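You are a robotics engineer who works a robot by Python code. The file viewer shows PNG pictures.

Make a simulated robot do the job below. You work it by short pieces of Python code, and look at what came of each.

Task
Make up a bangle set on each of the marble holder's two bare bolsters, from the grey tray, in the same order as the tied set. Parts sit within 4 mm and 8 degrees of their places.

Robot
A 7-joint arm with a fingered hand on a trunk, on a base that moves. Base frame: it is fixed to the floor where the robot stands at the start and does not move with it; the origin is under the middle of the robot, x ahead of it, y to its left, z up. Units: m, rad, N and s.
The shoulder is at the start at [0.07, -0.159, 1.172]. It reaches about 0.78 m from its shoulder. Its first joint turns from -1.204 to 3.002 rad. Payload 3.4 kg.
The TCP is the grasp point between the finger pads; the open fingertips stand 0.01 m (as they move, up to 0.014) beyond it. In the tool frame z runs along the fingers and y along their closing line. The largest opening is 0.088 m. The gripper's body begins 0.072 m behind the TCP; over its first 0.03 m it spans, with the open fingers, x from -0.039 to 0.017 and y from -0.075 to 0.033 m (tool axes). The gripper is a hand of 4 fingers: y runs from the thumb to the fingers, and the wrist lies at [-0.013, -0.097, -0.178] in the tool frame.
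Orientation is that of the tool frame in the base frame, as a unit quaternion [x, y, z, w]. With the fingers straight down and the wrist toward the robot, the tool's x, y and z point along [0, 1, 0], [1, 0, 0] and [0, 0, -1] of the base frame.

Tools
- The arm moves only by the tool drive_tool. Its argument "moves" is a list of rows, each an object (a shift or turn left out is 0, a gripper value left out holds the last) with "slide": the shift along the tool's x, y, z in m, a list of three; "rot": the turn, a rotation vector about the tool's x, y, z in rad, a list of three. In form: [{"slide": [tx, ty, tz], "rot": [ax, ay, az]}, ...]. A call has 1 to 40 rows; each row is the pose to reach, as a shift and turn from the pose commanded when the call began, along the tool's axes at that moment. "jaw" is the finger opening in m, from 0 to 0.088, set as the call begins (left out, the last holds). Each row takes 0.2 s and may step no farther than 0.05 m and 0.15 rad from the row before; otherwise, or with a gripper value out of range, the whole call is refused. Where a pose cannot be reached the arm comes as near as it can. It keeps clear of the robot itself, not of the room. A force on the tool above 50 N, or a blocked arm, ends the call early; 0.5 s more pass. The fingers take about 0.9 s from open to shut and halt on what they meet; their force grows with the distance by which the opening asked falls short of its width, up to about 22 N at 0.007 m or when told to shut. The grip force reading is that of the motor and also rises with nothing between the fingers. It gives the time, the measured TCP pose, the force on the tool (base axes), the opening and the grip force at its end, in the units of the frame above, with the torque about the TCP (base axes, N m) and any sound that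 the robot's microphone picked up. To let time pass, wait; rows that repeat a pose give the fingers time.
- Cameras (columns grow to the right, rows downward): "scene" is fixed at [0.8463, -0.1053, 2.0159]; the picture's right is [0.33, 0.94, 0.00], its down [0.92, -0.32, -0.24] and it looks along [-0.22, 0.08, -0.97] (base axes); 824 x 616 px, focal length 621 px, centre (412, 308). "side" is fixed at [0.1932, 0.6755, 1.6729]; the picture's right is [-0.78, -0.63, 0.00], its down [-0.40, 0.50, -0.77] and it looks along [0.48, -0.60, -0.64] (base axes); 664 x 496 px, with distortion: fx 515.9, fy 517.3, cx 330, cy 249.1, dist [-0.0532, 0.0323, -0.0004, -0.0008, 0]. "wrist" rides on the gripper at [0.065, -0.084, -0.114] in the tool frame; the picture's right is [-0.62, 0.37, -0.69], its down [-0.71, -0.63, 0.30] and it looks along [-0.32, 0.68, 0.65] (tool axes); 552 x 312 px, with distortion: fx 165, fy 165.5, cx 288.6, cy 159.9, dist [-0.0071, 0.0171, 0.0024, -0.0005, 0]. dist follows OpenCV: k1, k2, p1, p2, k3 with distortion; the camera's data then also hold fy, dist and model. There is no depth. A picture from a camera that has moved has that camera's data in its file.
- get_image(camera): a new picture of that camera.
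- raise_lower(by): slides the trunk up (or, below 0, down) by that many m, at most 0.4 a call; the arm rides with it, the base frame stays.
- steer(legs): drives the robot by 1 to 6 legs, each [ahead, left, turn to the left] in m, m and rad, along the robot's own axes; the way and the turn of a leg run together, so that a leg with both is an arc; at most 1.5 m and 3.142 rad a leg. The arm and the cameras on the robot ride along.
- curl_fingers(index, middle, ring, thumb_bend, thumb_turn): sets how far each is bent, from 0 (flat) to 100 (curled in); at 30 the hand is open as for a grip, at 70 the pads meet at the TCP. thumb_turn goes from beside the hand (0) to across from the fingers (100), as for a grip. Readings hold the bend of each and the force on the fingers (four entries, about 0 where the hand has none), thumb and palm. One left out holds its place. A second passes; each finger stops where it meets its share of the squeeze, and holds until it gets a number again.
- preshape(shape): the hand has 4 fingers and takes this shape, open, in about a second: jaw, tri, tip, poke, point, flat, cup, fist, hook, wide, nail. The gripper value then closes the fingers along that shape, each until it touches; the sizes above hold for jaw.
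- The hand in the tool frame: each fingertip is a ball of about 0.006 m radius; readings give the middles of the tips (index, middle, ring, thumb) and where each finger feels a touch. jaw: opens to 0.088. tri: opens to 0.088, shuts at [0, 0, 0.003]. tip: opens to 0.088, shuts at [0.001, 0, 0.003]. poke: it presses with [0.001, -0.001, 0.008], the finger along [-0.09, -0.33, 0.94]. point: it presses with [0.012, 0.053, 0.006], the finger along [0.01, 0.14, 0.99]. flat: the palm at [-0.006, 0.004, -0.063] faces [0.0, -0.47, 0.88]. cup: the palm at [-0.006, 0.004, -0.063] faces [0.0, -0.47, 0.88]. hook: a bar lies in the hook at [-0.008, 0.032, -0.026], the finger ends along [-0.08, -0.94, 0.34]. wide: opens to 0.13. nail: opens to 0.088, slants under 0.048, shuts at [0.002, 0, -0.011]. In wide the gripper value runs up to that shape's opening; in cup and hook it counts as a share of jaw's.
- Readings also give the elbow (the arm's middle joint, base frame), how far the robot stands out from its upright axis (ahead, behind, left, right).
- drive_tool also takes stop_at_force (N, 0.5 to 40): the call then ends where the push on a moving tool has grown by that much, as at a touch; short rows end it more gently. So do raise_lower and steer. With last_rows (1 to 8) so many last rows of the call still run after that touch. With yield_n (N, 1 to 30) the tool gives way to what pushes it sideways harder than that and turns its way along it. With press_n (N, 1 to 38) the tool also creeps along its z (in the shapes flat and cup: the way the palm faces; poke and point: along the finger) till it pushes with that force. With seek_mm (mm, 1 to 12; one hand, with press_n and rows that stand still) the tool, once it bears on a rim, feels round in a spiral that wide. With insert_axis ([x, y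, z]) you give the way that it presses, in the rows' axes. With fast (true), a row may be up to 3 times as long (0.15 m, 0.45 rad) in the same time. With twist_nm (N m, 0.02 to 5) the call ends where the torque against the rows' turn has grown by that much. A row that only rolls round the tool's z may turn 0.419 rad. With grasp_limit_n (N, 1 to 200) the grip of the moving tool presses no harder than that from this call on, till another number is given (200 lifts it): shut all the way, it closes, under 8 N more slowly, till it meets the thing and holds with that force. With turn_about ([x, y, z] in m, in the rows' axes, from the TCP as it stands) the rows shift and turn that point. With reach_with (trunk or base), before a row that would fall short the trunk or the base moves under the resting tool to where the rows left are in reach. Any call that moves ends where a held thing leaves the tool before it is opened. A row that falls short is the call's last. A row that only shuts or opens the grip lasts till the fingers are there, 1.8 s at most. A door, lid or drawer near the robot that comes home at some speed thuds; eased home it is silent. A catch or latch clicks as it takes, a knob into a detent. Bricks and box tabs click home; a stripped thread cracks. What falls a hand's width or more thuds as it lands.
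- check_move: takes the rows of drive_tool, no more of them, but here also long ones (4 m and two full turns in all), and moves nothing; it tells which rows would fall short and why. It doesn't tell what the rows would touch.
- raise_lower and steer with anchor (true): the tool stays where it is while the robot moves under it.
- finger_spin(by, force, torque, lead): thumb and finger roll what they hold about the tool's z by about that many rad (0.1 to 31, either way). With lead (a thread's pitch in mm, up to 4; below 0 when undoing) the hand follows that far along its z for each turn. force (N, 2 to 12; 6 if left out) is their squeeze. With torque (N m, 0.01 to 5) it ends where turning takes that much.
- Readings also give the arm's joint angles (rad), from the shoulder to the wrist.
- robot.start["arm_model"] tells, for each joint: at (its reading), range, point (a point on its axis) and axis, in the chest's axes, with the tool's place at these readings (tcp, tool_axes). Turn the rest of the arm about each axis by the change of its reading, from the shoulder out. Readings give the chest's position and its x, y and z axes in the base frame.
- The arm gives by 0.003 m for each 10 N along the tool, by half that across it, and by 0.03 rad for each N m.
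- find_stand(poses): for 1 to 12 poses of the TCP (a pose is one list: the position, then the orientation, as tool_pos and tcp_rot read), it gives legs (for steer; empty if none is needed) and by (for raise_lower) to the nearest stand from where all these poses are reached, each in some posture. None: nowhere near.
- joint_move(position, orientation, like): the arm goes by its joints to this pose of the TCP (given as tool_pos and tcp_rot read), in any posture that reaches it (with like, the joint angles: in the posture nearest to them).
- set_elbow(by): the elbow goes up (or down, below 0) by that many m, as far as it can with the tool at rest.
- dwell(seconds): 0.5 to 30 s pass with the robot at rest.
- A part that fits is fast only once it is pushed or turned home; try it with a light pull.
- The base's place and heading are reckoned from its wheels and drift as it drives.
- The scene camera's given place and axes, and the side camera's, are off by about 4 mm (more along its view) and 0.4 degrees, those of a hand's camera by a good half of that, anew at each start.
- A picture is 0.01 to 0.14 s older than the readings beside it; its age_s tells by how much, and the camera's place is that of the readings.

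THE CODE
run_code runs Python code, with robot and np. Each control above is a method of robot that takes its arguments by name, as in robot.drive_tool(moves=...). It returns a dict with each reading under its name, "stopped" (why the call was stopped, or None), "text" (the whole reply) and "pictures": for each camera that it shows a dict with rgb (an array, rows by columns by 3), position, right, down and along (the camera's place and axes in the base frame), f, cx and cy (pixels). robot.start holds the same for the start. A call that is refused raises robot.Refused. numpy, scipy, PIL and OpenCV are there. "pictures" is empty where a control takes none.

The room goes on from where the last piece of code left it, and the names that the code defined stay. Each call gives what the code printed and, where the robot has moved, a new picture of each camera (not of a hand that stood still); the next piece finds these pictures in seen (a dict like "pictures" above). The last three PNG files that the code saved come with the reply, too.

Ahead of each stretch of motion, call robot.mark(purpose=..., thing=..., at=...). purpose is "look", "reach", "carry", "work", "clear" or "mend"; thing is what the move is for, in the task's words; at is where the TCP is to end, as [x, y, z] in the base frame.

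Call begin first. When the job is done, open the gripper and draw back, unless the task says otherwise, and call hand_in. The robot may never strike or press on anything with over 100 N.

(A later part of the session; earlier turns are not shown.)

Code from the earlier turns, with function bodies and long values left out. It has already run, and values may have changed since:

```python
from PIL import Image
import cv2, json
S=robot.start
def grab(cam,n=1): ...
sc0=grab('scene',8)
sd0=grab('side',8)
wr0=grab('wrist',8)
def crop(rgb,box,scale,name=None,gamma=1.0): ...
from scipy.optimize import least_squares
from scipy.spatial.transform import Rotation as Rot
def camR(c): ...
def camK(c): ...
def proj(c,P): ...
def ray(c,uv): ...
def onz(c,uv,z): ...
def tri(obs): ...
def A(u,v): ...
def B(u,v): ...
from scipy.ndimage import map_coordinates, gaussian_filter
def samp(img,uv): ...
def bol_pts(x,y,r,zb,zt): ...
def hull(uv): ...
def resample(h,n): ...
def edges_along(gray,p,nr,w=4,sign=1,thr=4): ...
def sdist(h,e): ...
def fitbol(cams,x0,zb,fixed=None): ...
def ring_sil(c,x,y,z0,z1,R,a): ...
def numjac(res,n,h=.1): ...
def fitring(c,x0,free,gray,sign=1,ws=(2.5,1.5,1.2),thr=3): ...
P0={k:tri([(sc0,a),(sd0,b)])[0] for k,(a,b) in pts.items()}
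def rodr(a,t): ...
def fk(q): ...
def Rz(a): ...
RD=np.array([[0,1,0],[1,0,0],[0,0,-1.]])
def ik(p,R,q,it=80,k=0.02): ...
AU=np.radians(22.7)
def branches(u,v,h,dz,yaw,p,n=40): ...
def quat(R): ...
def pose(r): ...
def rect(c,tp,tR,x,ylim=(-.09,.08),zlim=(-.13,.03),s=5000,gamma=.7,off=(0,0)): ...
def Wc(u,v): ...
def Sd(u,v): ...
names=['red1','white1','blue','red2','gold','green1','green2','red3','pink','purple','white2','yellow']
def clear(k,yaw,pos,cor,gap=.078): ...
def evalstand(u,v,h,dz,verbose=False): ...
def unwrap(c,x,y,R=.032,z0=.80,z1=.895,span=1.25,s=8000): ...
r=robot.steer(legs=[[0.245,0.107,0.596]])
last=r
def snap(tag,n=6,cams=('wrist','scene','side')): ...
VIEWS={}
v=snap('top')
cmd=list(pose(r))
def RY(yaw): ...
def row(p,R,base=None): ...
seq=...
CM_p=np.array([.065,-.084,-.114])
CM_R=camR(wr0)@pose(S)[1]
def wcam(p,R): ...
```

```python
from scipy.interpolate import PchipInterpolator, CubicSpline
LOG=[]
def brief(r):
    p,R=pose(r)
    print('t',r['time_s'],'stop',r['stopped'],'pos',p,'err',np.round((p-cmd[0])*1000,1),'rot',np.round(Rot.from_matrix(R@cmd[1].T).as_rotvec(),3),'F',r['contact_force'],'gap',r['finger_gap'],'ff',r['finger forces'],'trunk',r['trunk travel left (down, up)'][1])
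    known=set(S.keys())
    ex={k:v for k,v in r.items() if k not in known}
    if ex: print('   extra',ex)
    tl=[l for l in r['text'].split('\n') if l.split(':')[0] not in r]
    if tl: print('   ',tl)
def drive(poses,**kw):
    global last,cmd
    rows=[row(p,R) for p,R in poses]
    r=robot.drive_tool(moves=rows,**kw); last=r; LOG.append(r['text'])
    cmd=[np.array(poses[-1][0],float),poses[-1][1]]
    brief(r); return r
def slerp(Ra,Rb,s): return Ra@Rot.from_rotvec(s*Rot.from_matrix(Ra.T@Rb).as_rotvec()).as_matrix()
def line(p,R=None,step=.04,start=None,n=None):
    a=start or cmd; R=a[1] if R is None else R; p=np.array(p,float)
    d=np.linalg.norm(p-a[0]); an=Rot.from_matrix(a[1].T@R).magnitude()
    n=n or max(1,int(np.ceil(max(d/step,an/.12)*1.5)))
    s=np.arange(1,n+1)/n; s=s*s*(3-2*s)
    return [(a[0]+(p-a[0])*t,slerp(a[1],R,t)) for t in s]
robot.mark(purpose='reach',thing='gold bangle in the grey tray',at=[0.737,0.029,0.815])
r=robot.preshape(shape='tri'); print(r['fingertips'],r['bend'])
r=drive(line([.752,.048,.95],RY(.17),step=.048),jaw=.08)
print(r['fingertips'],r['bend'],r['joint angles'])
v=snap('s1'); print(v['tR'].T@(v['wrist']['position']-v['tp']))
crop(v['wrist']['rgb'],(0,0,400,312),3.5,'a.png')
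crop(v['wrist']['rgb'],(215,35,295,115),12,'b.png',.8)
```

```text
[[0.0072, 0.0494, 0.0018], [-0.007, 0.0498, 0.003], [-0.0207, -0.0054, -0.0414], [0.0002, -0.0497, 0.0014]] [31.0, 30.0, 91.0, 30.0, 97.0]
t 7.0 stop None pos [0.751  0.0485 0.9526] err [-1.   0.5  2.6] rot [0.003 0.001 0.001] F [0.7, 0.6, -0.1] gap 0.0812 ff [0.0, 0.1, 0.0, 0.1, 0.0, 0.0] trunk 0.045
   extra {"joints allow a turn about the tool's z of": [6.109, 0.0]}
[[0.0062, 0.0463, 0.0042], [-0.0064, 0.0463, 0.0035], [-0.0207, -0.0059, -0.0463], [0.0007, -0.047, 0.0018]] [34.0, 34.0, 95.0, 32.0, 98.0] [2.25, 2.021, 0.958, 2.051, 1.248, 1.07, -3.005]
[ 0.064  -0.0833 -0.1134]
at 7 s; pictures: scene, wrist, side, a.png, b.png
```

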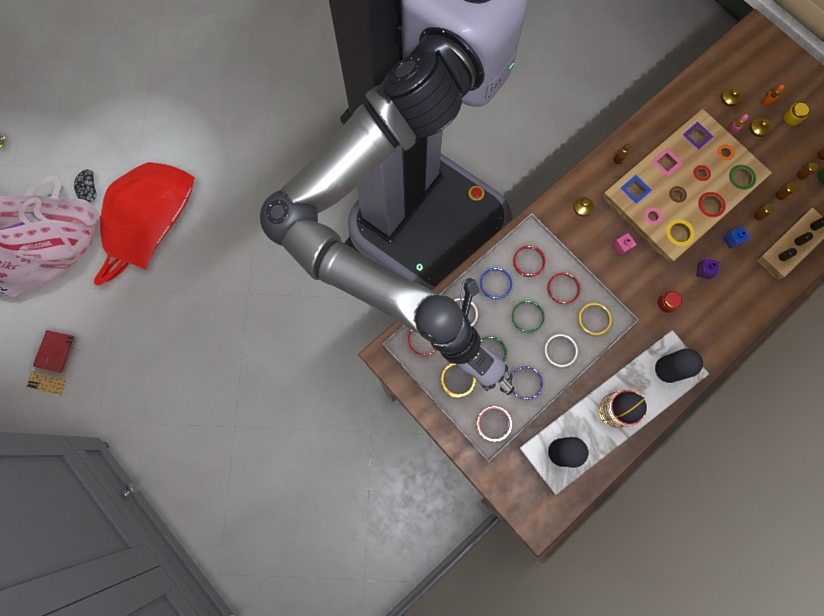

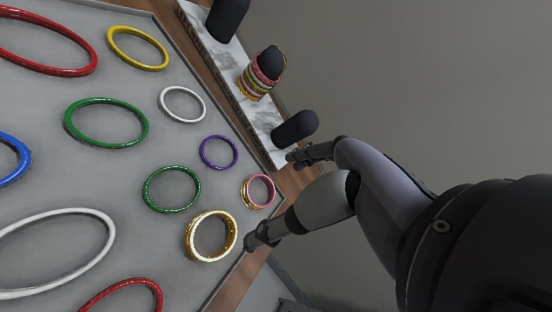

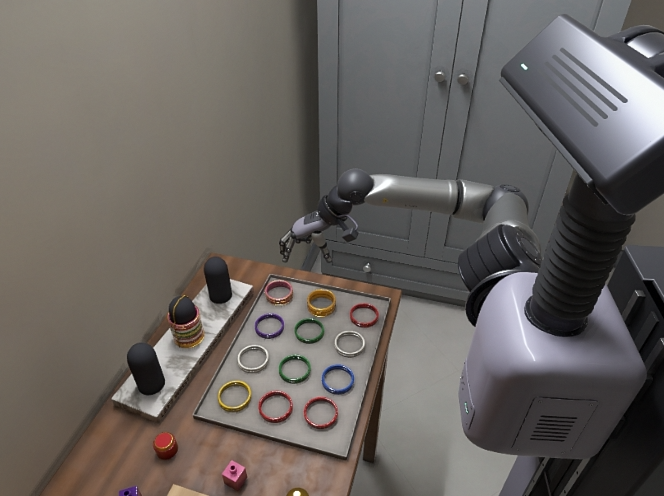

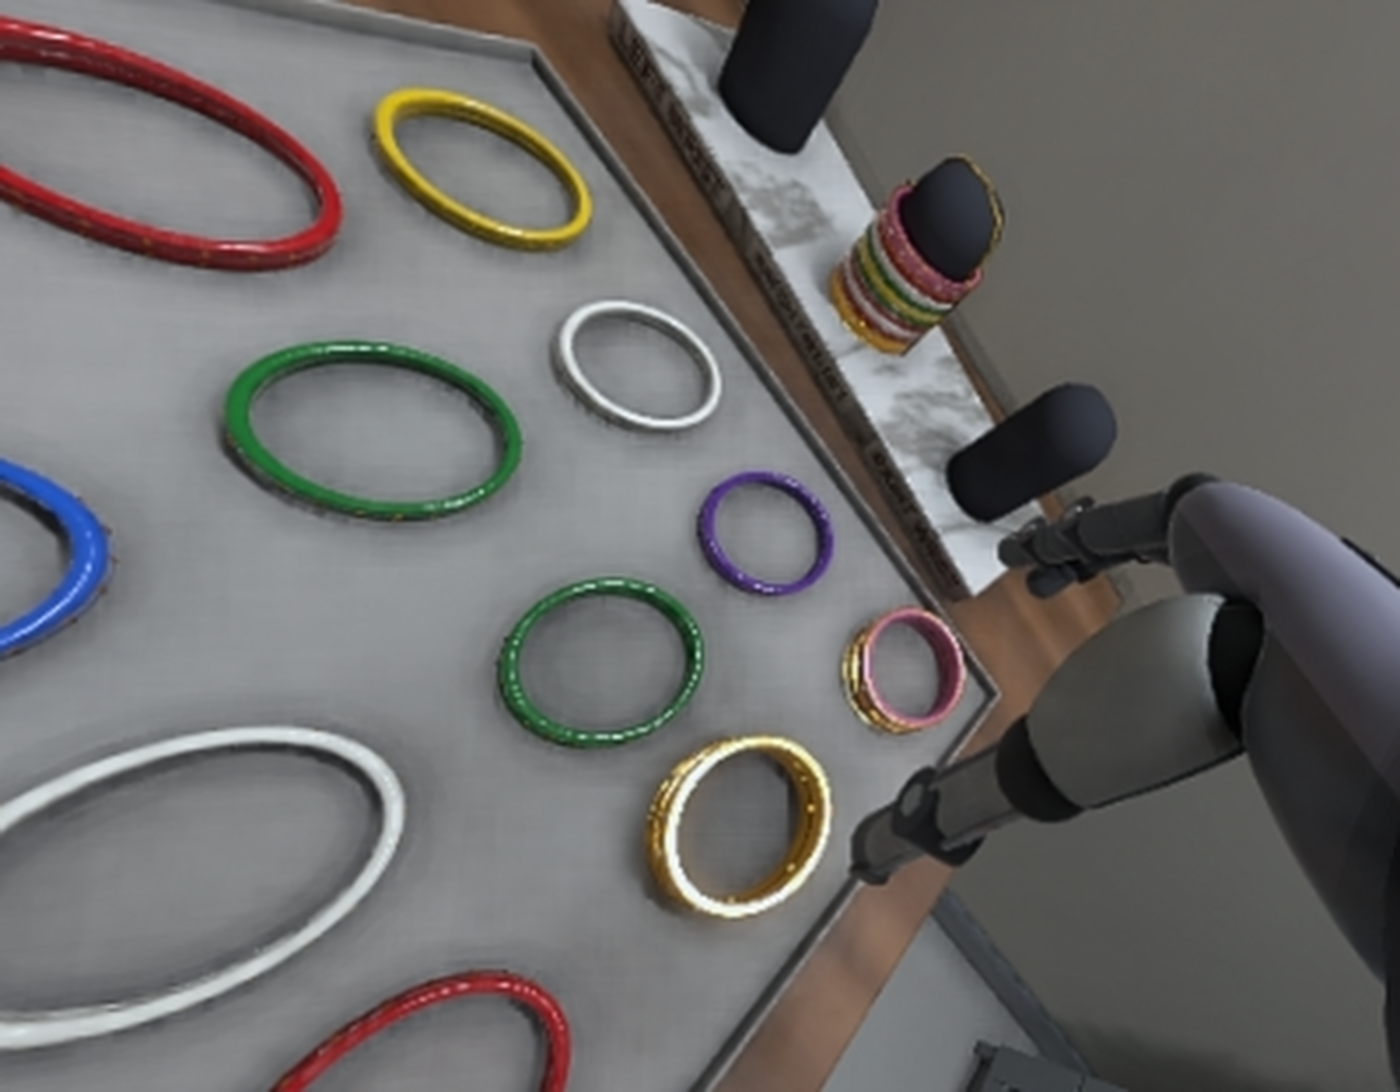

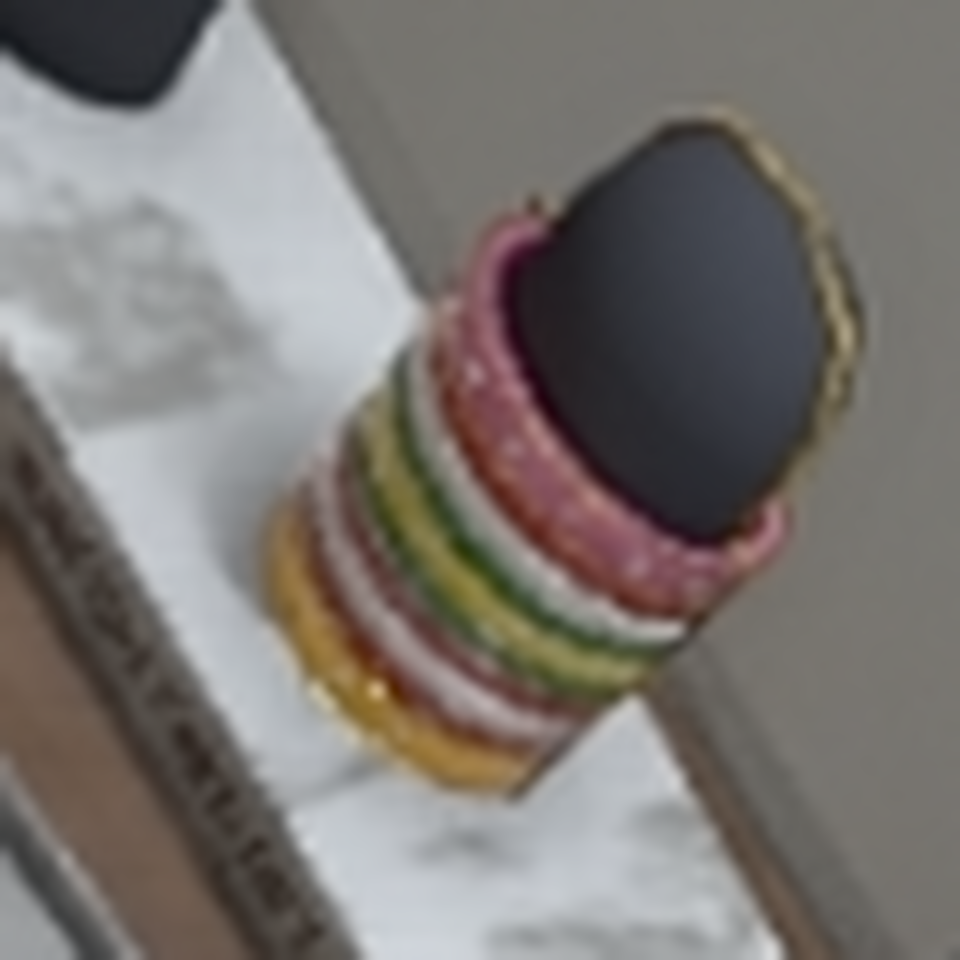

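```python
def chan(rgb,k):
    R_,G_,B_=[rgb[...,i] for i in range(3)]; s=R_+G_+B_+30
    if k.startswith('red'): return 300*(R_-G_)/s
    if k.startswith('green'): return 300*(G_-(R_+B_)/2)/s
    if k=='blue': return 300*(B_-R_)/s
    if k=='purple': return 300*(B_-G_)/s
    if k in('yellow','gold'): return 300*((R_+G_)/2-B_)/s
    if k=='pink': return 300*(R_-G_)/s*1.5
    return (R_+G_+B_)/3
def band_pts(c,C,h,R,a,th,Rr=None):
    """C: middle of the band, h: its height. gives 4 image points per angle (outer lo, outer hi, inner lo, inner hi)"""
    er=np.c_[np.cos(th),np.sin(th),0*th]; et=np.c_[-np.sin(th),np.cos(th),0*th]; ez=np.array([0,0,1.])
    if Rr is not None: er=er@Rr.T; et=et@Rr.T; ez=Rr[:,2]
    out=[];inn=[]
    for dz in (-(h/2-a),h/2-a):
        P=C+R*er+dz*ez; n=np.cross(et,P-c['position']); n/=np.linalg.norm(n,axis=1)[:,None]; n*=np.sign(np.sum(n*er,1))[:,None]
        out.append(P+a*n); inn.append(P-a*n)
    return proj(c,np.vstack(out+inn)).reshape(4,len(th),2)
def band_norm(c,C,R,th,Rr=None):
    def f(t):
        e=np.c_[np.cos(t),np.sin(t),0*t]
        return proj(c,C+R*(e if Rr is None else e@Rr.T))
    tg=f(th+.01)-f(th-.01); n=np.c_[tg[:,1],-tg[:,0]]; n/=np.linalg.norm(n,axis=1)[:,None]
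    if np.sum(n*(f(th)-f(th).mean(0)))<0: n=-n
    return n
def band_edges(c,C,h,R,a,th,n,Rr=None):
    d=np.einsum('kij,ij->ki',band_pts(c,C,h,R,a,th,Rr),n); return d[:2].max(0),d[2:].min(0)
from scipy.ndimage import spline_filter
def measure_band(c,g,C,h,R,a,w,Rr=None,N=72,thr=6,mask=None):
    th=np.linspace(0,2*np.pi,N,endpoint=False); n=band_norm(c,C,R,th,Rr); p=band_pts(c,C,h,R,a,th,Rr).mean(0)
    eo,ei=band_edges(c,C,h,R,a,th,n,Rr); pn=np.sum(p*n,1); s=np.arange(-w,w+.01,.1); M=[];OK=[]
    H,W=g.shape
    for e,sg in ((eo,-1),(ei,1)):
        uv=p[:,None,:]+((e-pn)[:,None]+s[None,:])[...,None]*n[:,None,:]
        v=map_coordinates(g,[uv[...,1],uv[...,0]],order=3,mode='nearest',prefilter=False); gr=sg*np.gradient(v,s,axis=1); i=gr.argmax(1)
        ok=(gr.max(1)>thr)&(i>0)&(i<len(s)-1)&(uv[...,0].min(1)>1)&(uv[...,0].max(1)<W-2)&(uv[...,1].min(1)>1)&(uv[...,1].max(1)<H-2)
        if mask is not None: ok&=samp(mask,uv).max(1)<.01
        M.append(e+s[i]); OK.append(ok)
    return th,n,M,OK
def adj(c,d):
    c=dict(c); M=camR(c)@Rot.from_rotvec(d[3:6]).as_matrix().T; c['right'],c['down'],c['along']=M; c['position']=c['position']+d[:3]; return c
def wadj(c,m,d=np.zeros(6)):
    """m: mount error in the tool's axes"""
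    Rt=camR(c).T@CM_R
    return adj(c,np.r_[Rt@m[:3]+d[:3],Rt@m[3:]+d[3:]])
def overlay(c,items,box,scale,name=None,gamma=.9):
    im=crop(c['rgb'],box,scale,None,gamma).copy()
    for uv,col in items:
        for q in (np.atleast_2d(uv)-box[:2]+.5)*scale-.5:
            if np.all(np.abs(q)<5000): cv2.circle(im,(int(round(q[0])),int(round(q[1]))),1,col,-1)
    if name: Image.fromarray(im).save(name)
    return im
HH={k:.006 for k in names}; HH['gold']=.012; HH['pink']=.010
def ringitems(c,pos,zf,cnt=None):
    it=[]
    for k in names:
        n_=2 if cnt is None else cnt[k]
        if n_:
            o,i=ring_sil(c,pos[k][0],pos[k][1],zf,zf+n_*HH[k],.0306,.0024); it+= [(o,(0,255,255)),(i,(255,0,255))]
    return it
a=overlay(VIEWS['s1']['wrist'],ringitems(VIEWS['s1']['wrist'],P0,.794),(0,0,330,312),2.5)
b=overlay(VIEWS['top']['wrist'],ringitems(VIEWS['top']['wrist'],P0,.794),(0,0,270,312),2.5)
Image.fromarray(np.hstack([a,b])).save('a.png')
```

```text
at 7 s; pictures: a.png
```

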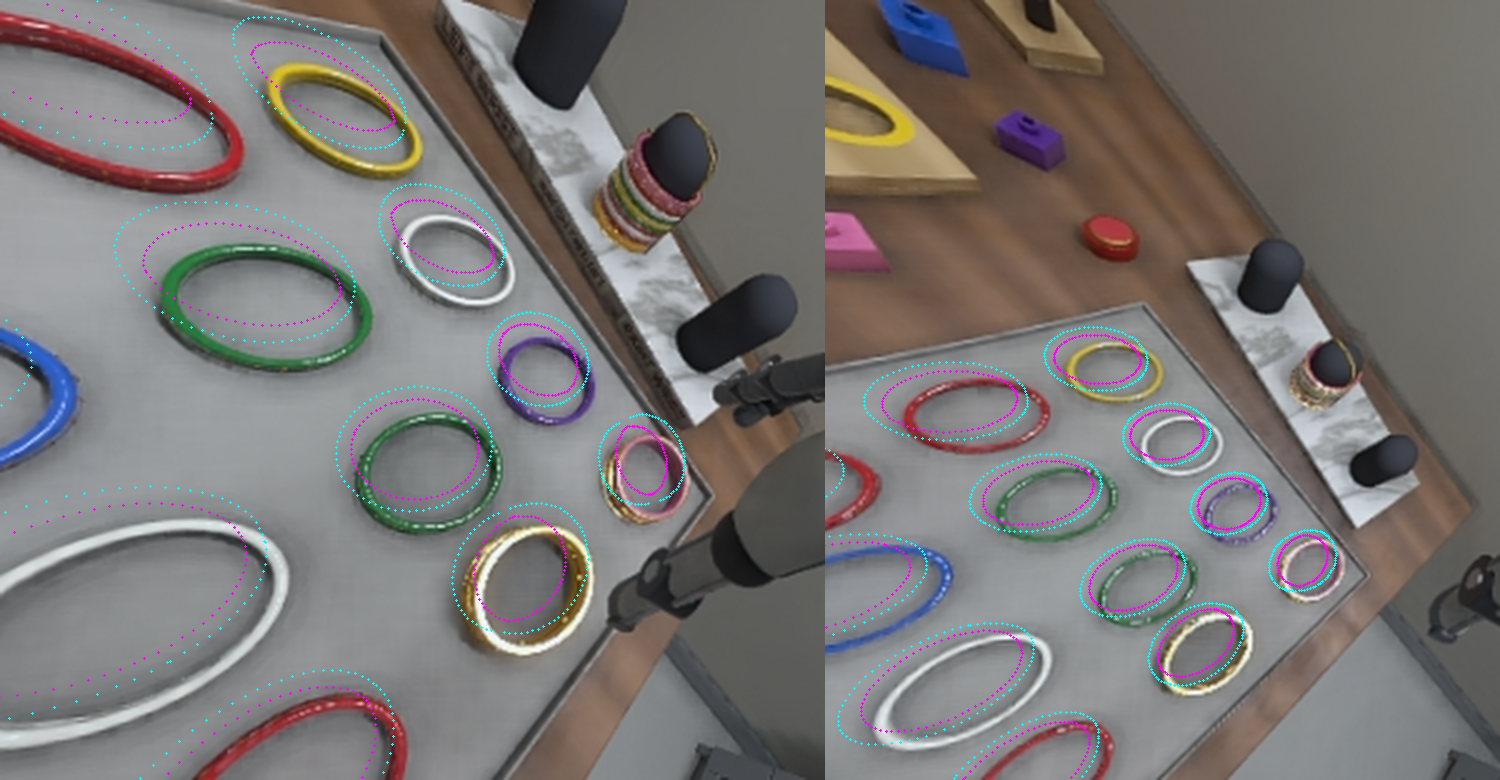

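```python
c1=VIEWS['s1']['wrist']; c2=VIEWS['top']['wrist']
o1=dict(yellow=(482,168),white2=(640,366),purple=(766,533),pink=(908,670),green2=(374,430),green1=(602,662),gold=(740,827))
o2=dict(yellow=(289,372),white2=(357,446),purple=(416,512),pink=(486,569),red3=(152,416),green2=(232,504),green1=(323,587),gold=(382,650),white1=(140,692))
def xf(P,d): return (np.atleast_2d(P)-[.75,.2,.8])@Rot.from_rotvec(d[3:6]).as_matrix().T+[.75,.2,.8]+d[:3]
def res(d):
    o=[]
    for c,ob,s in ((c1,o1,3.5),(c2,o2,2.5)):
        for k,uv in ob.items(): o+=list(proj(c,xf(np.r_[P0[k][:2],.794+HH[k]],d))[0]-((np.array(uv)+.5)/s-.5))
    return np.r_[o,d[3:5]/.005]
o=least_squares(res,np.zeros(6)); D0=o.x; print(D0,np.round(o.fun,1))
def xfcam(c,d): return adj(c,np.r_[xf(c['position'],d)[0]-c['position'],d[3:6]])
scA=xfcam(sc0,D0); sdA=xfcam(sd0,D0)
pos={k:xf(np.r_[P0[k][:2],.794],D0)[0] for k in names}; print(pos)
BOL={'A':xf([.930,.1665,.924],D0)[0],'B':xf([.853,.422,.924],D0)[0]}
zf=np.mean([p[2] for p in pos.values()])
a=overlay(c1,ringitems(c1,pos,zf),(0,0,330,312),2.5)
b=overlay(c2,ringitems(c2,pos,zf),(0,0,270,312),2.5)
Image.fromarray(np.hstack([a,b])).save('a.png')
```

```text
[ 0.0042 -0.0137 -0.0072  0.0015 -0.0015 -0.007 ] [ 1.8  0.7  0.1  0.1  0.2 -0.1 -0.6 -0.5  3.9 -0.1  1.1 -0.6  1.3 -1.8 -1.6  0.4 -2.2  0.2 -1.9  1.  -1.4  0.6 -2.1  0.  -1.5  0.5 -1.6  0.5 -1.2  1.3 -0.6
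 -0.9  0.3 -0.3]
{'red1': array([ 0.6415, -0.0187,  0.7863]), 'white1': array([0.6174, 0.0691, 0.7864]), 'blue': array([0.5809, 0.1579, 0.7865]), 'red2': array([0.5595, 0.2398, 0.7866]), 'gold': array([0.7402, 0.0154, 0.7865]), 'green1': array([0.7097, 0.0953, 0.7866]), 'green2': array([0.6672, 0.193 , 0.7867]), 'red3': array([0.6367, 0.284 , 0.7867]), 'pink': array([0.8418, 0.0512, 0.7867]), 'purple': array([0.789 , 0.1396, 0.7868]), 'white2': array([0.7529, 0.2283, 0.7868]), 'yellow': array([0.717 , 0.3171, 0.7869])}
at 7 s; pictures: a.png
```

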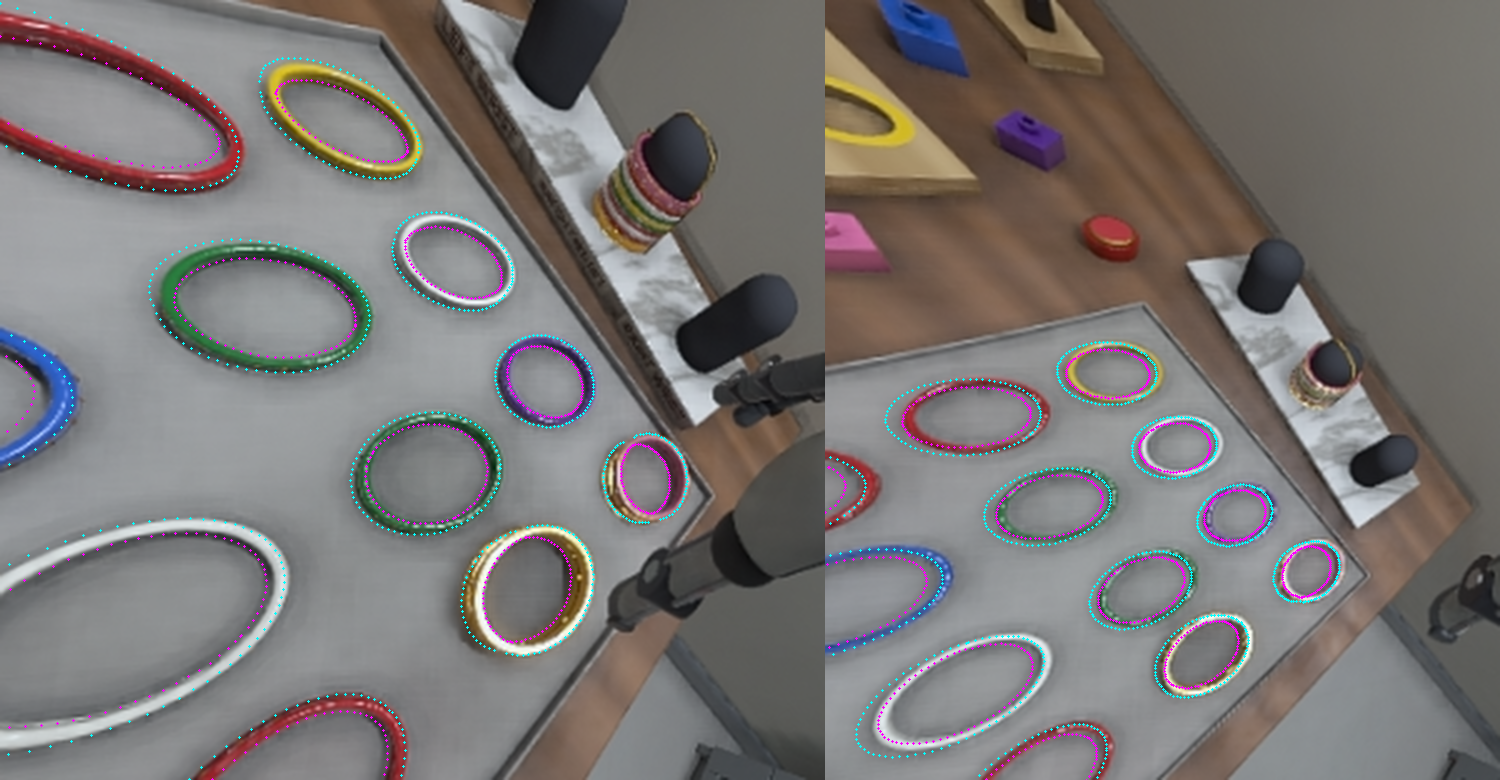

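```python
class PV:
    def __init__(s): s.idx={}; s.x=[]; s.x0=[]; s.sg=[]
    def add(s,k,v,sg):
        if k in s.idx: return
        v=np.atleast_1d(np.array(v,float)); s.idx[k]=np.arange(len(s.x),len(s.x)+len(v))
        s.x=np.r_[s.x,v]; s.x0=np.r_[s.x0,v]; s.sg=np.r_[s.sg,np.ones(len(v))*sg]
    def g(s,k,x=None): return (s.x if x is None else x)[s.idx[k]]
pv=PV()
pv.add('scene',np.zeros(6),.012); pv.add('side',np.zeros(6),.012); pv.add('mount',np.zeros(6),np.r_[[.0025]*3,[.004]*3])
for k in names: pv.add(k,pos[k][:2],.02)
pv.add('zf',zf,.02); pv.add('thin',[.006,.0306,.0024],.001); pv.add('dgold',[.012,.031,.0028],.001); pv.add('dpink',[.010,.031,.0025],.001)
pv.add('A',BOL['A'][:2],.02); pv.add('B',BOL['B'][:2],.02); pv.add('bol',[.0262,BOL['A'][2],BOL['A'][2]-.1123],.01)
for t in('scene','side','wrist'): pv.add('bias'+t,[0,0],.3)
def dims(k,x=None): return pv.g({'gold':'dgold','pink':'dpink'}.get(k,'thin'),x)
VW=[dict(tag='sc0',type='scene',c=scA,cnt={k:2 for k in names},bol='AB'),dict(tag='sd0',type='side',c=sdA,cnt={k:2 for k in names},bol='AB')]
def addview(tag,cnt,bol='AB',skip=()):
    pv.add('v'+tag,np.zeros(6),np.r_[[.0006]*3,[.0015]*3])
    VW.append(dict(tag=tag,type='wrist',c=VIEWS[tag]['wrist'],cnt={k:n for k,n in cnt.items() if k not in skip},bol=bol))
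full={k:2 for k in names}
addview('top',full); addview('s1',full)
def vcam(w,x=None):
    return wadj(w['c'],pv.g('mount',x),pv.g('v'+w['tag'],x)) if w['type']=='wrist' else adj(w['c'],pv.g(w['type'],x))
# the hand's own outline in the wrist picture
hm=np.zeros((312,552),np.uint8)
cv2.fillPoly(hm,[np.array([(282,148),(345,130),(440,190),(552,165),(552,312),(385,312),(350,225),(250,262),(236,240),(285,200),(305,178),(284,168)])],1); HM=hm.astype(np.float32)
def bolres(c,e,isbase,xy,b):
    d=ray(c,e); o=c['position']; r,zt,zm=b
    t=((xy-o[:2])*d[:,:2]).sum(1)/(d[:,:2]**2).sum(1); Q=o+d*t[:,None]
    dist=np.linalg.norm(Q[:,:2]-xy,axis=1)
    Cc=np.r_[xy,zt-r]; t2=d@(Cc-o); ds=np.linalg.norm(o+d*t2[:,None]-Cc,axis=1)
    dist=np.where(Q[:,2]>zt-r,ds,dist)
    tb=(zm-o[2])/d[:,2]; db=np.linalg.norm((o+d*tb[:,None])[:,:2]-xy,axis=1)
    return np.where(isbase,(db-r)*np.abs(d[:,2]),dist-r)*c['f']/np.linalg.norm(Cc-o)
def measure_view(w,win):
    c=vcam(w); w['m']=[]; w['b']=[]; mask=HM if w['type']=='wrist' else None
    for k,n_ in w['cnt'].items():
        if n_==0 or k.startswith('white') or (k in('pink','gold') and w['type']=='scene'): continue
        h,R,a=dims(k); C=np.r_[pv.g(k),pv.g('zf')[0]+n_*h/2]
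        if (C-c['position'])@c['along']<.35*np.linalg.norm(C-c['position']): continue
        g=w.setdefault('g',{}).setdefault(k,None)
        if g is None: g=w['g'][k]=spline_filter(chan(c['rgb'],k).astype(float),3)
        th,n,M,OK=measure_band(c,g,C,n_*h,R,a,win,mask=mask,N=60)
        if OK[0].sum()+OK[1].sum()>15: w['m'].append((k,n_,th,n,M,OK))
    for k in w['bol']:
        xy=pv.g(k); b=pv.g('bol'); Cc=np.r_[xy,b[1]]
        if (Cc-c['position'])@c['along']<.45*np.linalg.norm(Cc-c['position']): continue
        p,nr=resample(hull(proj(c,bol_pts(xy[0],xy[1],b[0],b[2],b[1]))),80)
        H,W=c['rgb'].shape[:2]; ok=(p[:,0]>5)&(p[:,0]<W-6)&(p[:,1]>5)&(p[:,1]<H-6)
        if mask is not None: ok&=samp(mask,p)<.01
        if ok.sum()<10: continue
        e=edges_along(c['rgb'].mean(2),p[ok],nr[ok],win,1,5)
        if len(e)<10: continue
        d=ray(c,e); o=c['position']; t=((xy-o[:2])*d[:,:2]).sum(1)/(d[:,:2]**2).sum(1); z=o[2]+d[:,2]*t
        keep=np.abs(z-b[2])>.003; w['b'].append((k,e[keep],(z<b[2])[keep]))
def view_res(w,x):
    c=vcam(w,x); out=[]; bi=pv.g('bias'+w['type'],x)
    for k,n_,th,n,M,OK in w['m']:
        h,R,a=dims(k,x); C=np.r_[pv.g(k,x),pv.g('zf',x)[0]+n_*h/2]
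        eo,ei=band_edges(c,C,n_*h,R,a,th,n); sc_=np.maximum(1,(eo-ei)/6)*(2 if k in('gold','pink') else 1)
        out+=[((eo+bi[0]-M[0])/sc_)[OK[0]],((ei-bi[0]-M[1])/sc_)[OK[1]]]
    for k,e,ib in w['b']: out.append(bolres(c,e,ib,pv.g(k,x),pv.g('bol',x))-bi[1])
    return np.concatenate(out) if out else np.zeros(0)
def view_keys(w):
    ks=['zf','thin','dgold','dpink','bol','bias'+w['type']]+[m[0] for m in w['m']]+[b[0] for b in w['b']]
    return np.concatenate([pv.idx[k] for k in ks+(['mount','v'+w['tag']] if w['type']=='wrist' else [w['type']])])
EXTRA=[]
def BA(wins=(4,2.5,1.5,1.2),views=None,sig=.6):
    global COV
    for win in wins:
        for w in (views or VW): measure_view(w,win)
        for it in range(3):
            Hs=np.diag(1/pv.sg**2); b=-(pv.x-pv.x0)/pv.sg**2
            for f,ids in [((lambda x,w=w:view_res(w,x)),view_keys(w)) for w in VW if 'm' in w]+[(f,np.concatenate([pv.idx[k] for k in ks])) for f,ks in EXTRA]:
                r0=f(pv.x); J=np.zeros((len(r0),len(ids)))
                for j,i in enumerate(ids):
                    x=pv.x.copy(); x[i]+=1e-5; J[:,j]=(f(x)-r0)/1e-5
                W=1/(1+(r0/(.35*win))**2)/sig**2
                Hs[np.ix_(ids,ids)]+=J.T@(J*W[:,None]); b[ids]-=J.T@(W*r0)
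            pv.x=pv.x+np.linalg.solve(Hs,b)
    COV=np.linalg.inv(Hs)
    for w in VW: r0=view_res(w,pv.x); print(w['tag'],len(r0),np.median(np.abs(r0)).round(2),end='; ')
    print()
def show(keys=None):
    sd=np.sqrt(np.diag(COV))
    for k in keys or pv.idx: print(k.ljust(9),np.round(pv.g(k)*(1 if k.startswith('bias') else 1000),2),'+-',np.round(pv.g(k,sd)*(1 if k.startswith('bias') else 1000),1))
import time; t=time.time(); BA(); print(time.time()-t); show()
def showview(w,box,scale,name=None):
    c=vcam(w); it=[]
    for k,n_ in w['cnt'].items():
        h,R,a=dims(k); xy=pv.g(k); z=pv.g('zf')[0]
        if n_ and (np.r_[xy,z]-c['position'])@c['along']>.06:
            o,i=ring_sil(c,xy[0],xy[1],z,z+n_*h,R,a); it+=[(o,(0,255,255)),(i,(255,0,255))]
    for k in 'AB':
        xy=pv.g(k); b=pv.g('bol')
        if (np.r_[xy,b[1]]-c['position'])@c['along']>.06: it.append((resample(hull(proj(c,bol_pts(xy[0],xy[1],b[0],b[2],b[1]))),60)[0],(255,255,0)))
    return overlay(c,it,box,scale,name)
showview(VW[-1],(0,0,340,312),4,'a.png');
```

```text
sc0 1093 0.2; sd0 1284 0.21; top 1048 0.17; s1 829 0.22; 
15.650856018066406
scene     [ 0.29  7.8   5.67 -6.07 -3.14  0.28] +- [3.6 3.6 3.4 2.3 2.3 3.6]
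side      [ 6.88  3.14 10.27  2.41  9.34 -4.96] +- [3.6 3.4 3.  1.4 1.6 3.6]
mount     [-0.16 -0.75  0.69  0.64  3.5  -0.26] +- [2.2 2.2 2.3 1.8 1.5 3.5]
red1      [641.94 -18.98] +- [2.3 2.3]
white1    [617.44  69.08] +- [20. 20.]
blue      [582.02 159.02] +- [2.3 2.3]
red2      [560.67 240.97] +- [2.4 2.3]
gold      [738.35  18.21] +- [2.3 2.3]
green1    [711.4   95.56] +- [2.3 2.3]
green2    [668.52 194.44] +- [2.3 2.3]
red3      [638.48 285.62] +- [2.4 2.3]
pink      [841.45  50.98] +- [2.4 2.4]
purple    [791.37 140.6 ] +- [2.3 2.3]
white2    [752.92 228.28] +- [20. 20.]
yellow    [718.38 318.86] +- [2.4 2.4]
zf        [785.49] +- [2.6]
thin      [ 4.21 30.65  1.75] +- [0.1 0.1 0.1]
dgold     [11.46 30.82  0.63] +- [0.4 0.2 0.2]
dpink     [ 7.8  31.06  0.4 ] +- [0.4 0.2 0.4]
A         [936.67 151.46] +- [2.4 2.5]
B         [861.23 408.78] +- [2.6 2.6]
bol       [ 26.45 917.06 804.92] +- [0.3 2.5 2.6]
biasscene [ 0.18 -0.11] +- [0.  0.2]
biasside  [-0.03  0.05] +- [0.  0.1]
biaswrist [ 0.23 -0.03] +- [0.1 0.1]
vtop      [-0.38 -0.02  0.   -0.7   1.25  0.66] +- [0.5 0.5 0.6 1.2 1.2 1.1]
vs1       [ 0.35 -0.02 -0.04  1.04 -0.92 -0.62] +- [0.5 0.5 0.6 1.2 1.2 1.1]
at 7 s; pictures: a.png
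```

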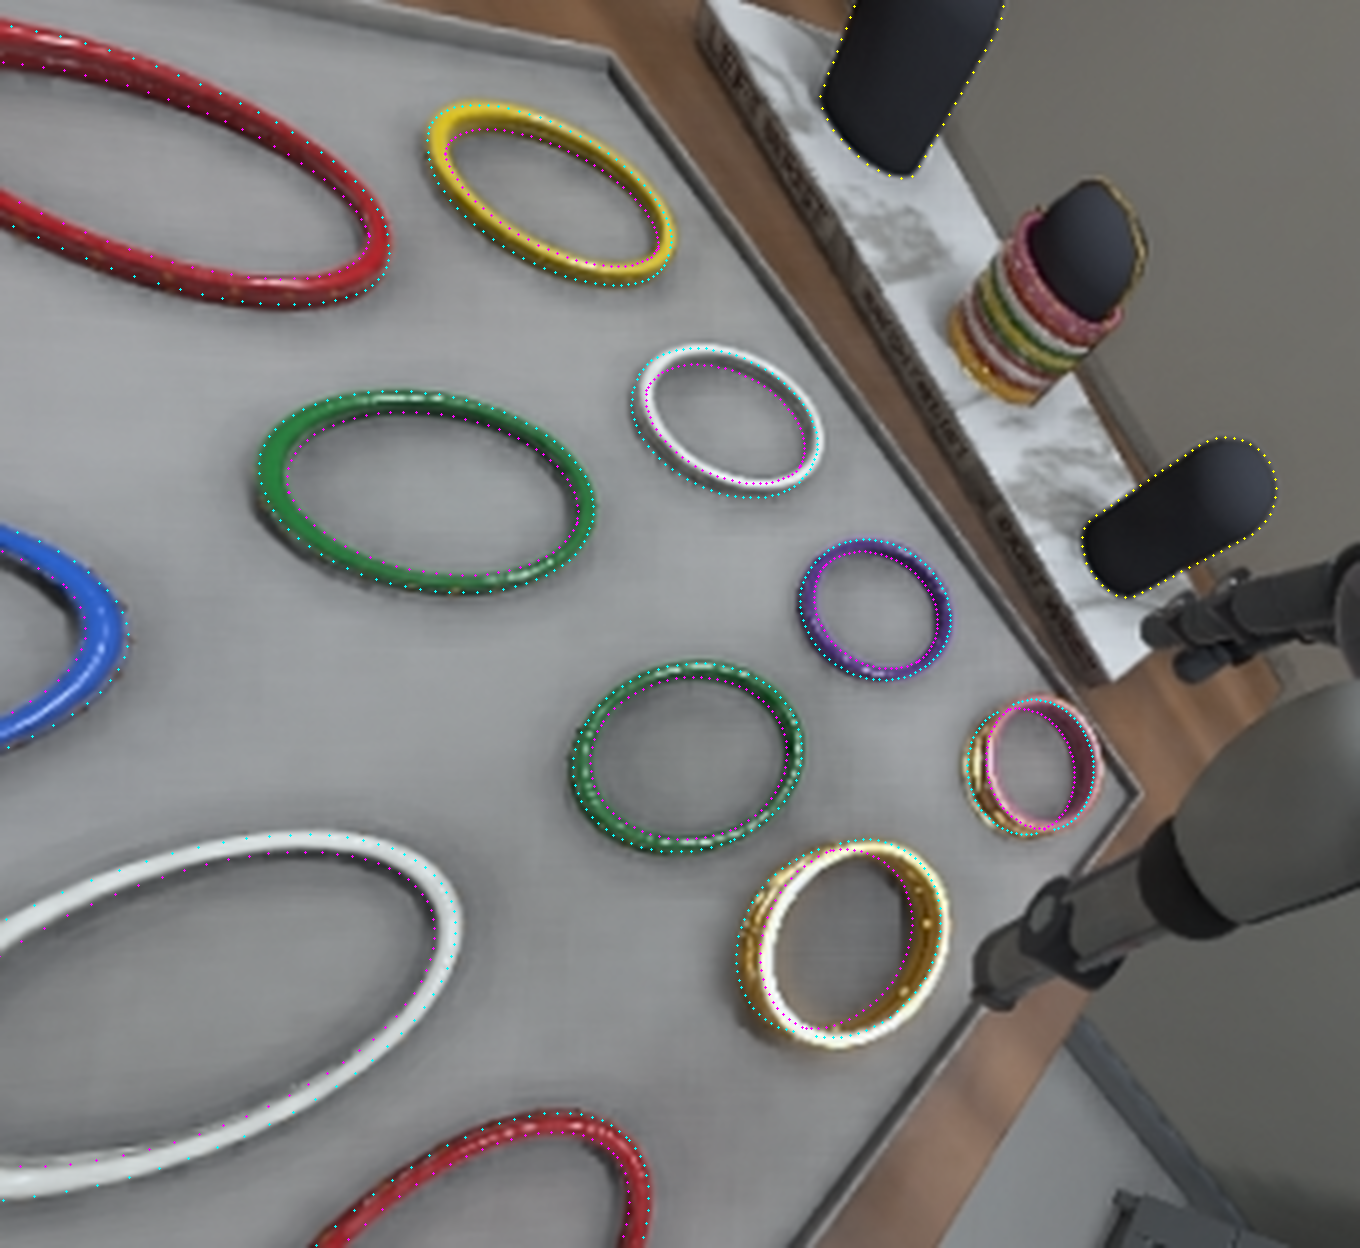

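```python
robot.mark(purpose='reach',thing='gold bangle in the grey tray',at=[0.740,0.016,0.807])
r=robot.preshape(shape='jaw'); last=r
r=drive(line([.7400,.0160,.835],RY(-.40),step=.045),jaw=.08)
print(r['fingertips'],r['bend'],r['joint angles'])
v=snap('s2'); print(v['tR'].T@(v['wrist']['position']-v['tp']))
crop(v['wrist']['rgb'],(0,0,400,312),3.5,'a.png')
crop(v['wrist']['rgb'],(190,120,340,280),8,'b.png',.8);
```

```text
t 10.0 stop None pos [0.7398 0.0163 0.8358] err [-0.2  0.3  0.8] rot [ 0.006 -0.     0.001] F [0.4, 0.1, 0.7] gap 0.0815 ff [0.0, 0.0, 0.0, 0.0, 0.0, 0.0] trunk 0.045
   extra {"joints allow a turn about the tool's z of": [1.047, -0.524]}
[[0.0054, 0.0459, 0.0026], [-0.0097, 0.0455, 0.0037], [-0.0234, 0.0459, 0.0], [-0.0002, -0.0473, 0.0031]] [34.0, 34.0, 34.0, 32.0, 98.0] [2.302, 2.121, 0.56, 2.058, 0.583, 0.998, -2.218]
[ 0.0654 -0.0833 -0.1152]
at 10 s; pictures: scene, wrist, side, a.png, b.png
```

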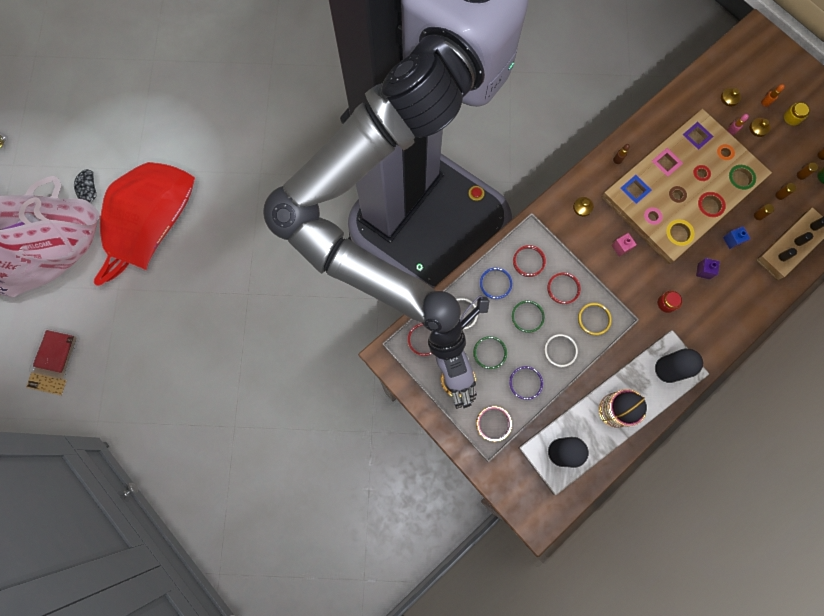

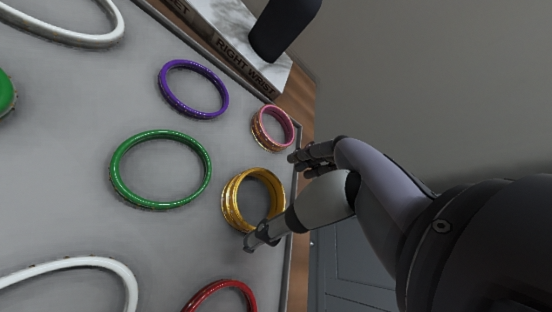

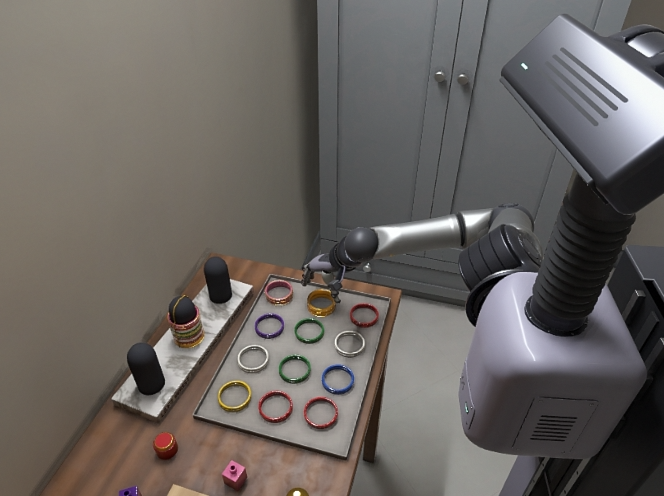

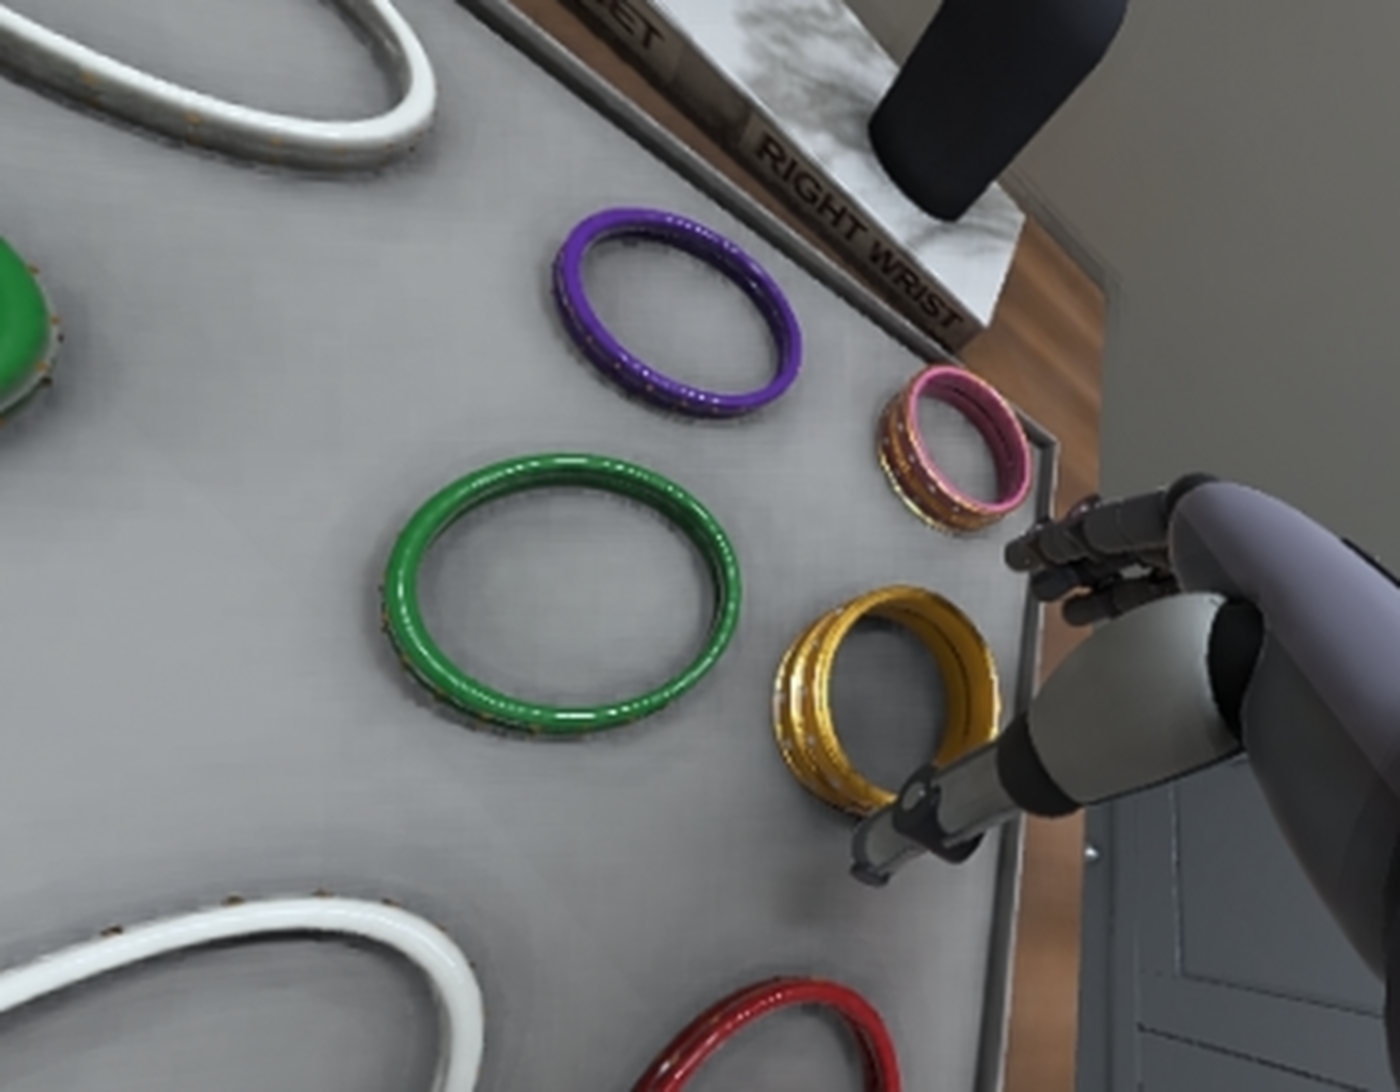

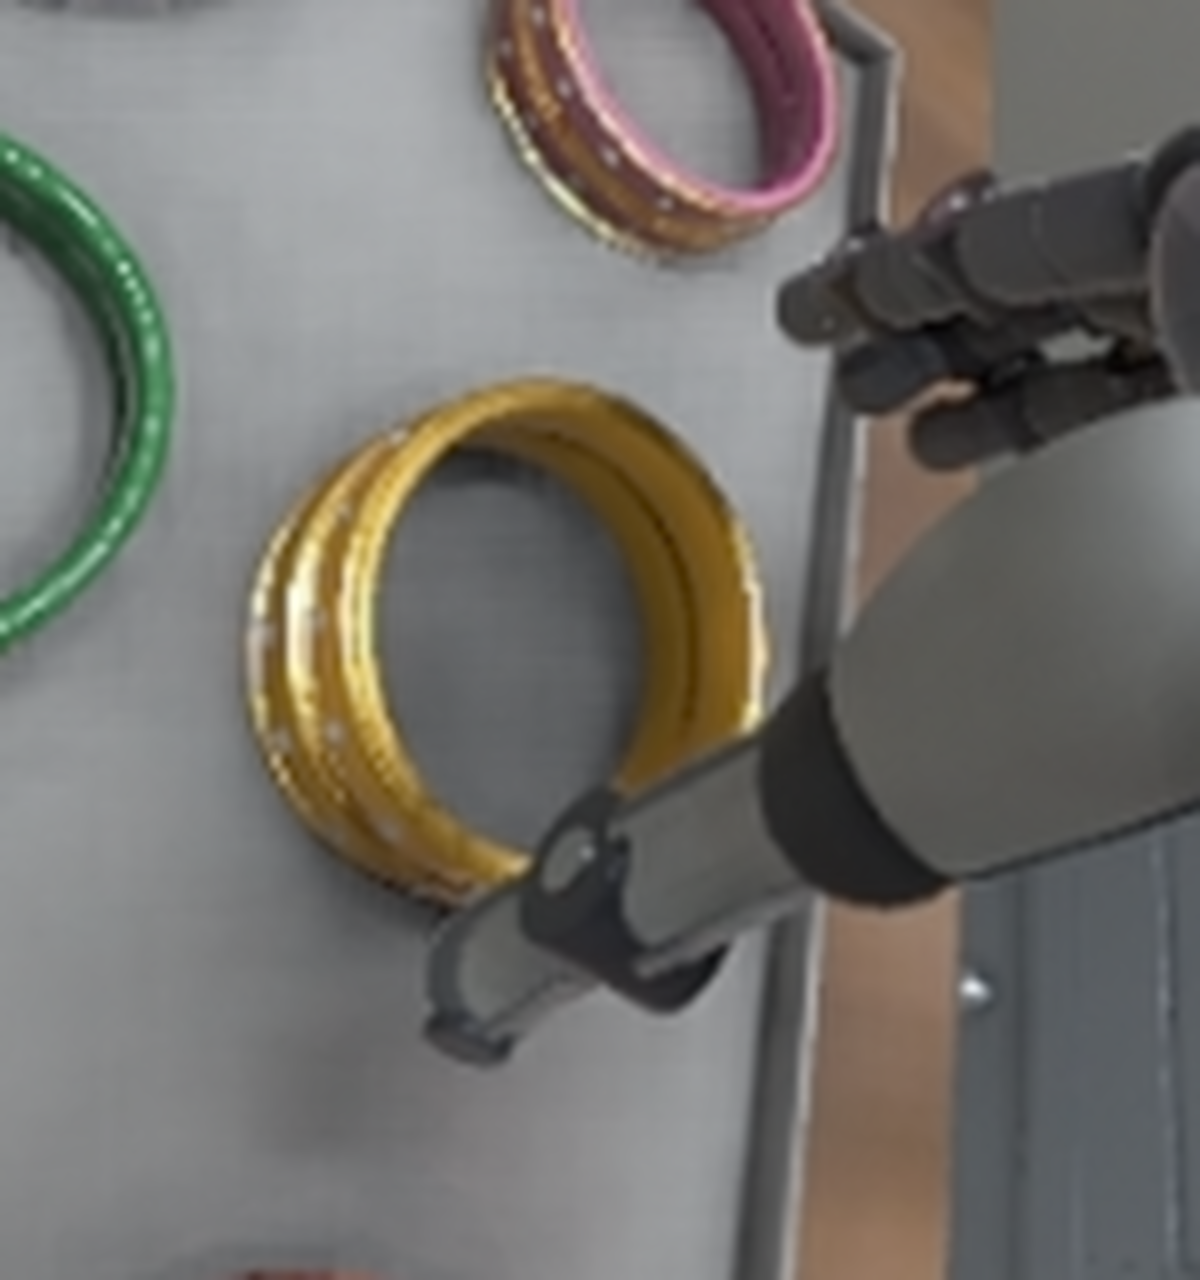

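```python
v=VIEWS['s2']
a=crop(v['wrist']['rgb'],(0,0,135,60),10,None,.7); b=crop(v['wrist']['rgb'],(105,50,240,125),10,None,.7)
Image.fromarray(np.vstack([a,b])).save('a.png')
a=crop(v['wrist']['rgb'],(95,122,230,217),10,None,.7);b=crop(v['wrist']['rgb'],(150,270,285,312),10,None,.7)
Image.fromarray(np.vstack([a,b])).save('b.png')
a=crop(VIEWS['s1']['wrist']['rgb'],(0,0,180,85),8,None,.7);b=crop(VIEWS['s1']['wrist']['rgb'],(0,90,180,155),8,None,.7)
Image.fromarray(np.vstack([a,b])).save('c.png')
```

```text
at 10 s; pictures: a.png, b.png, c.png
```

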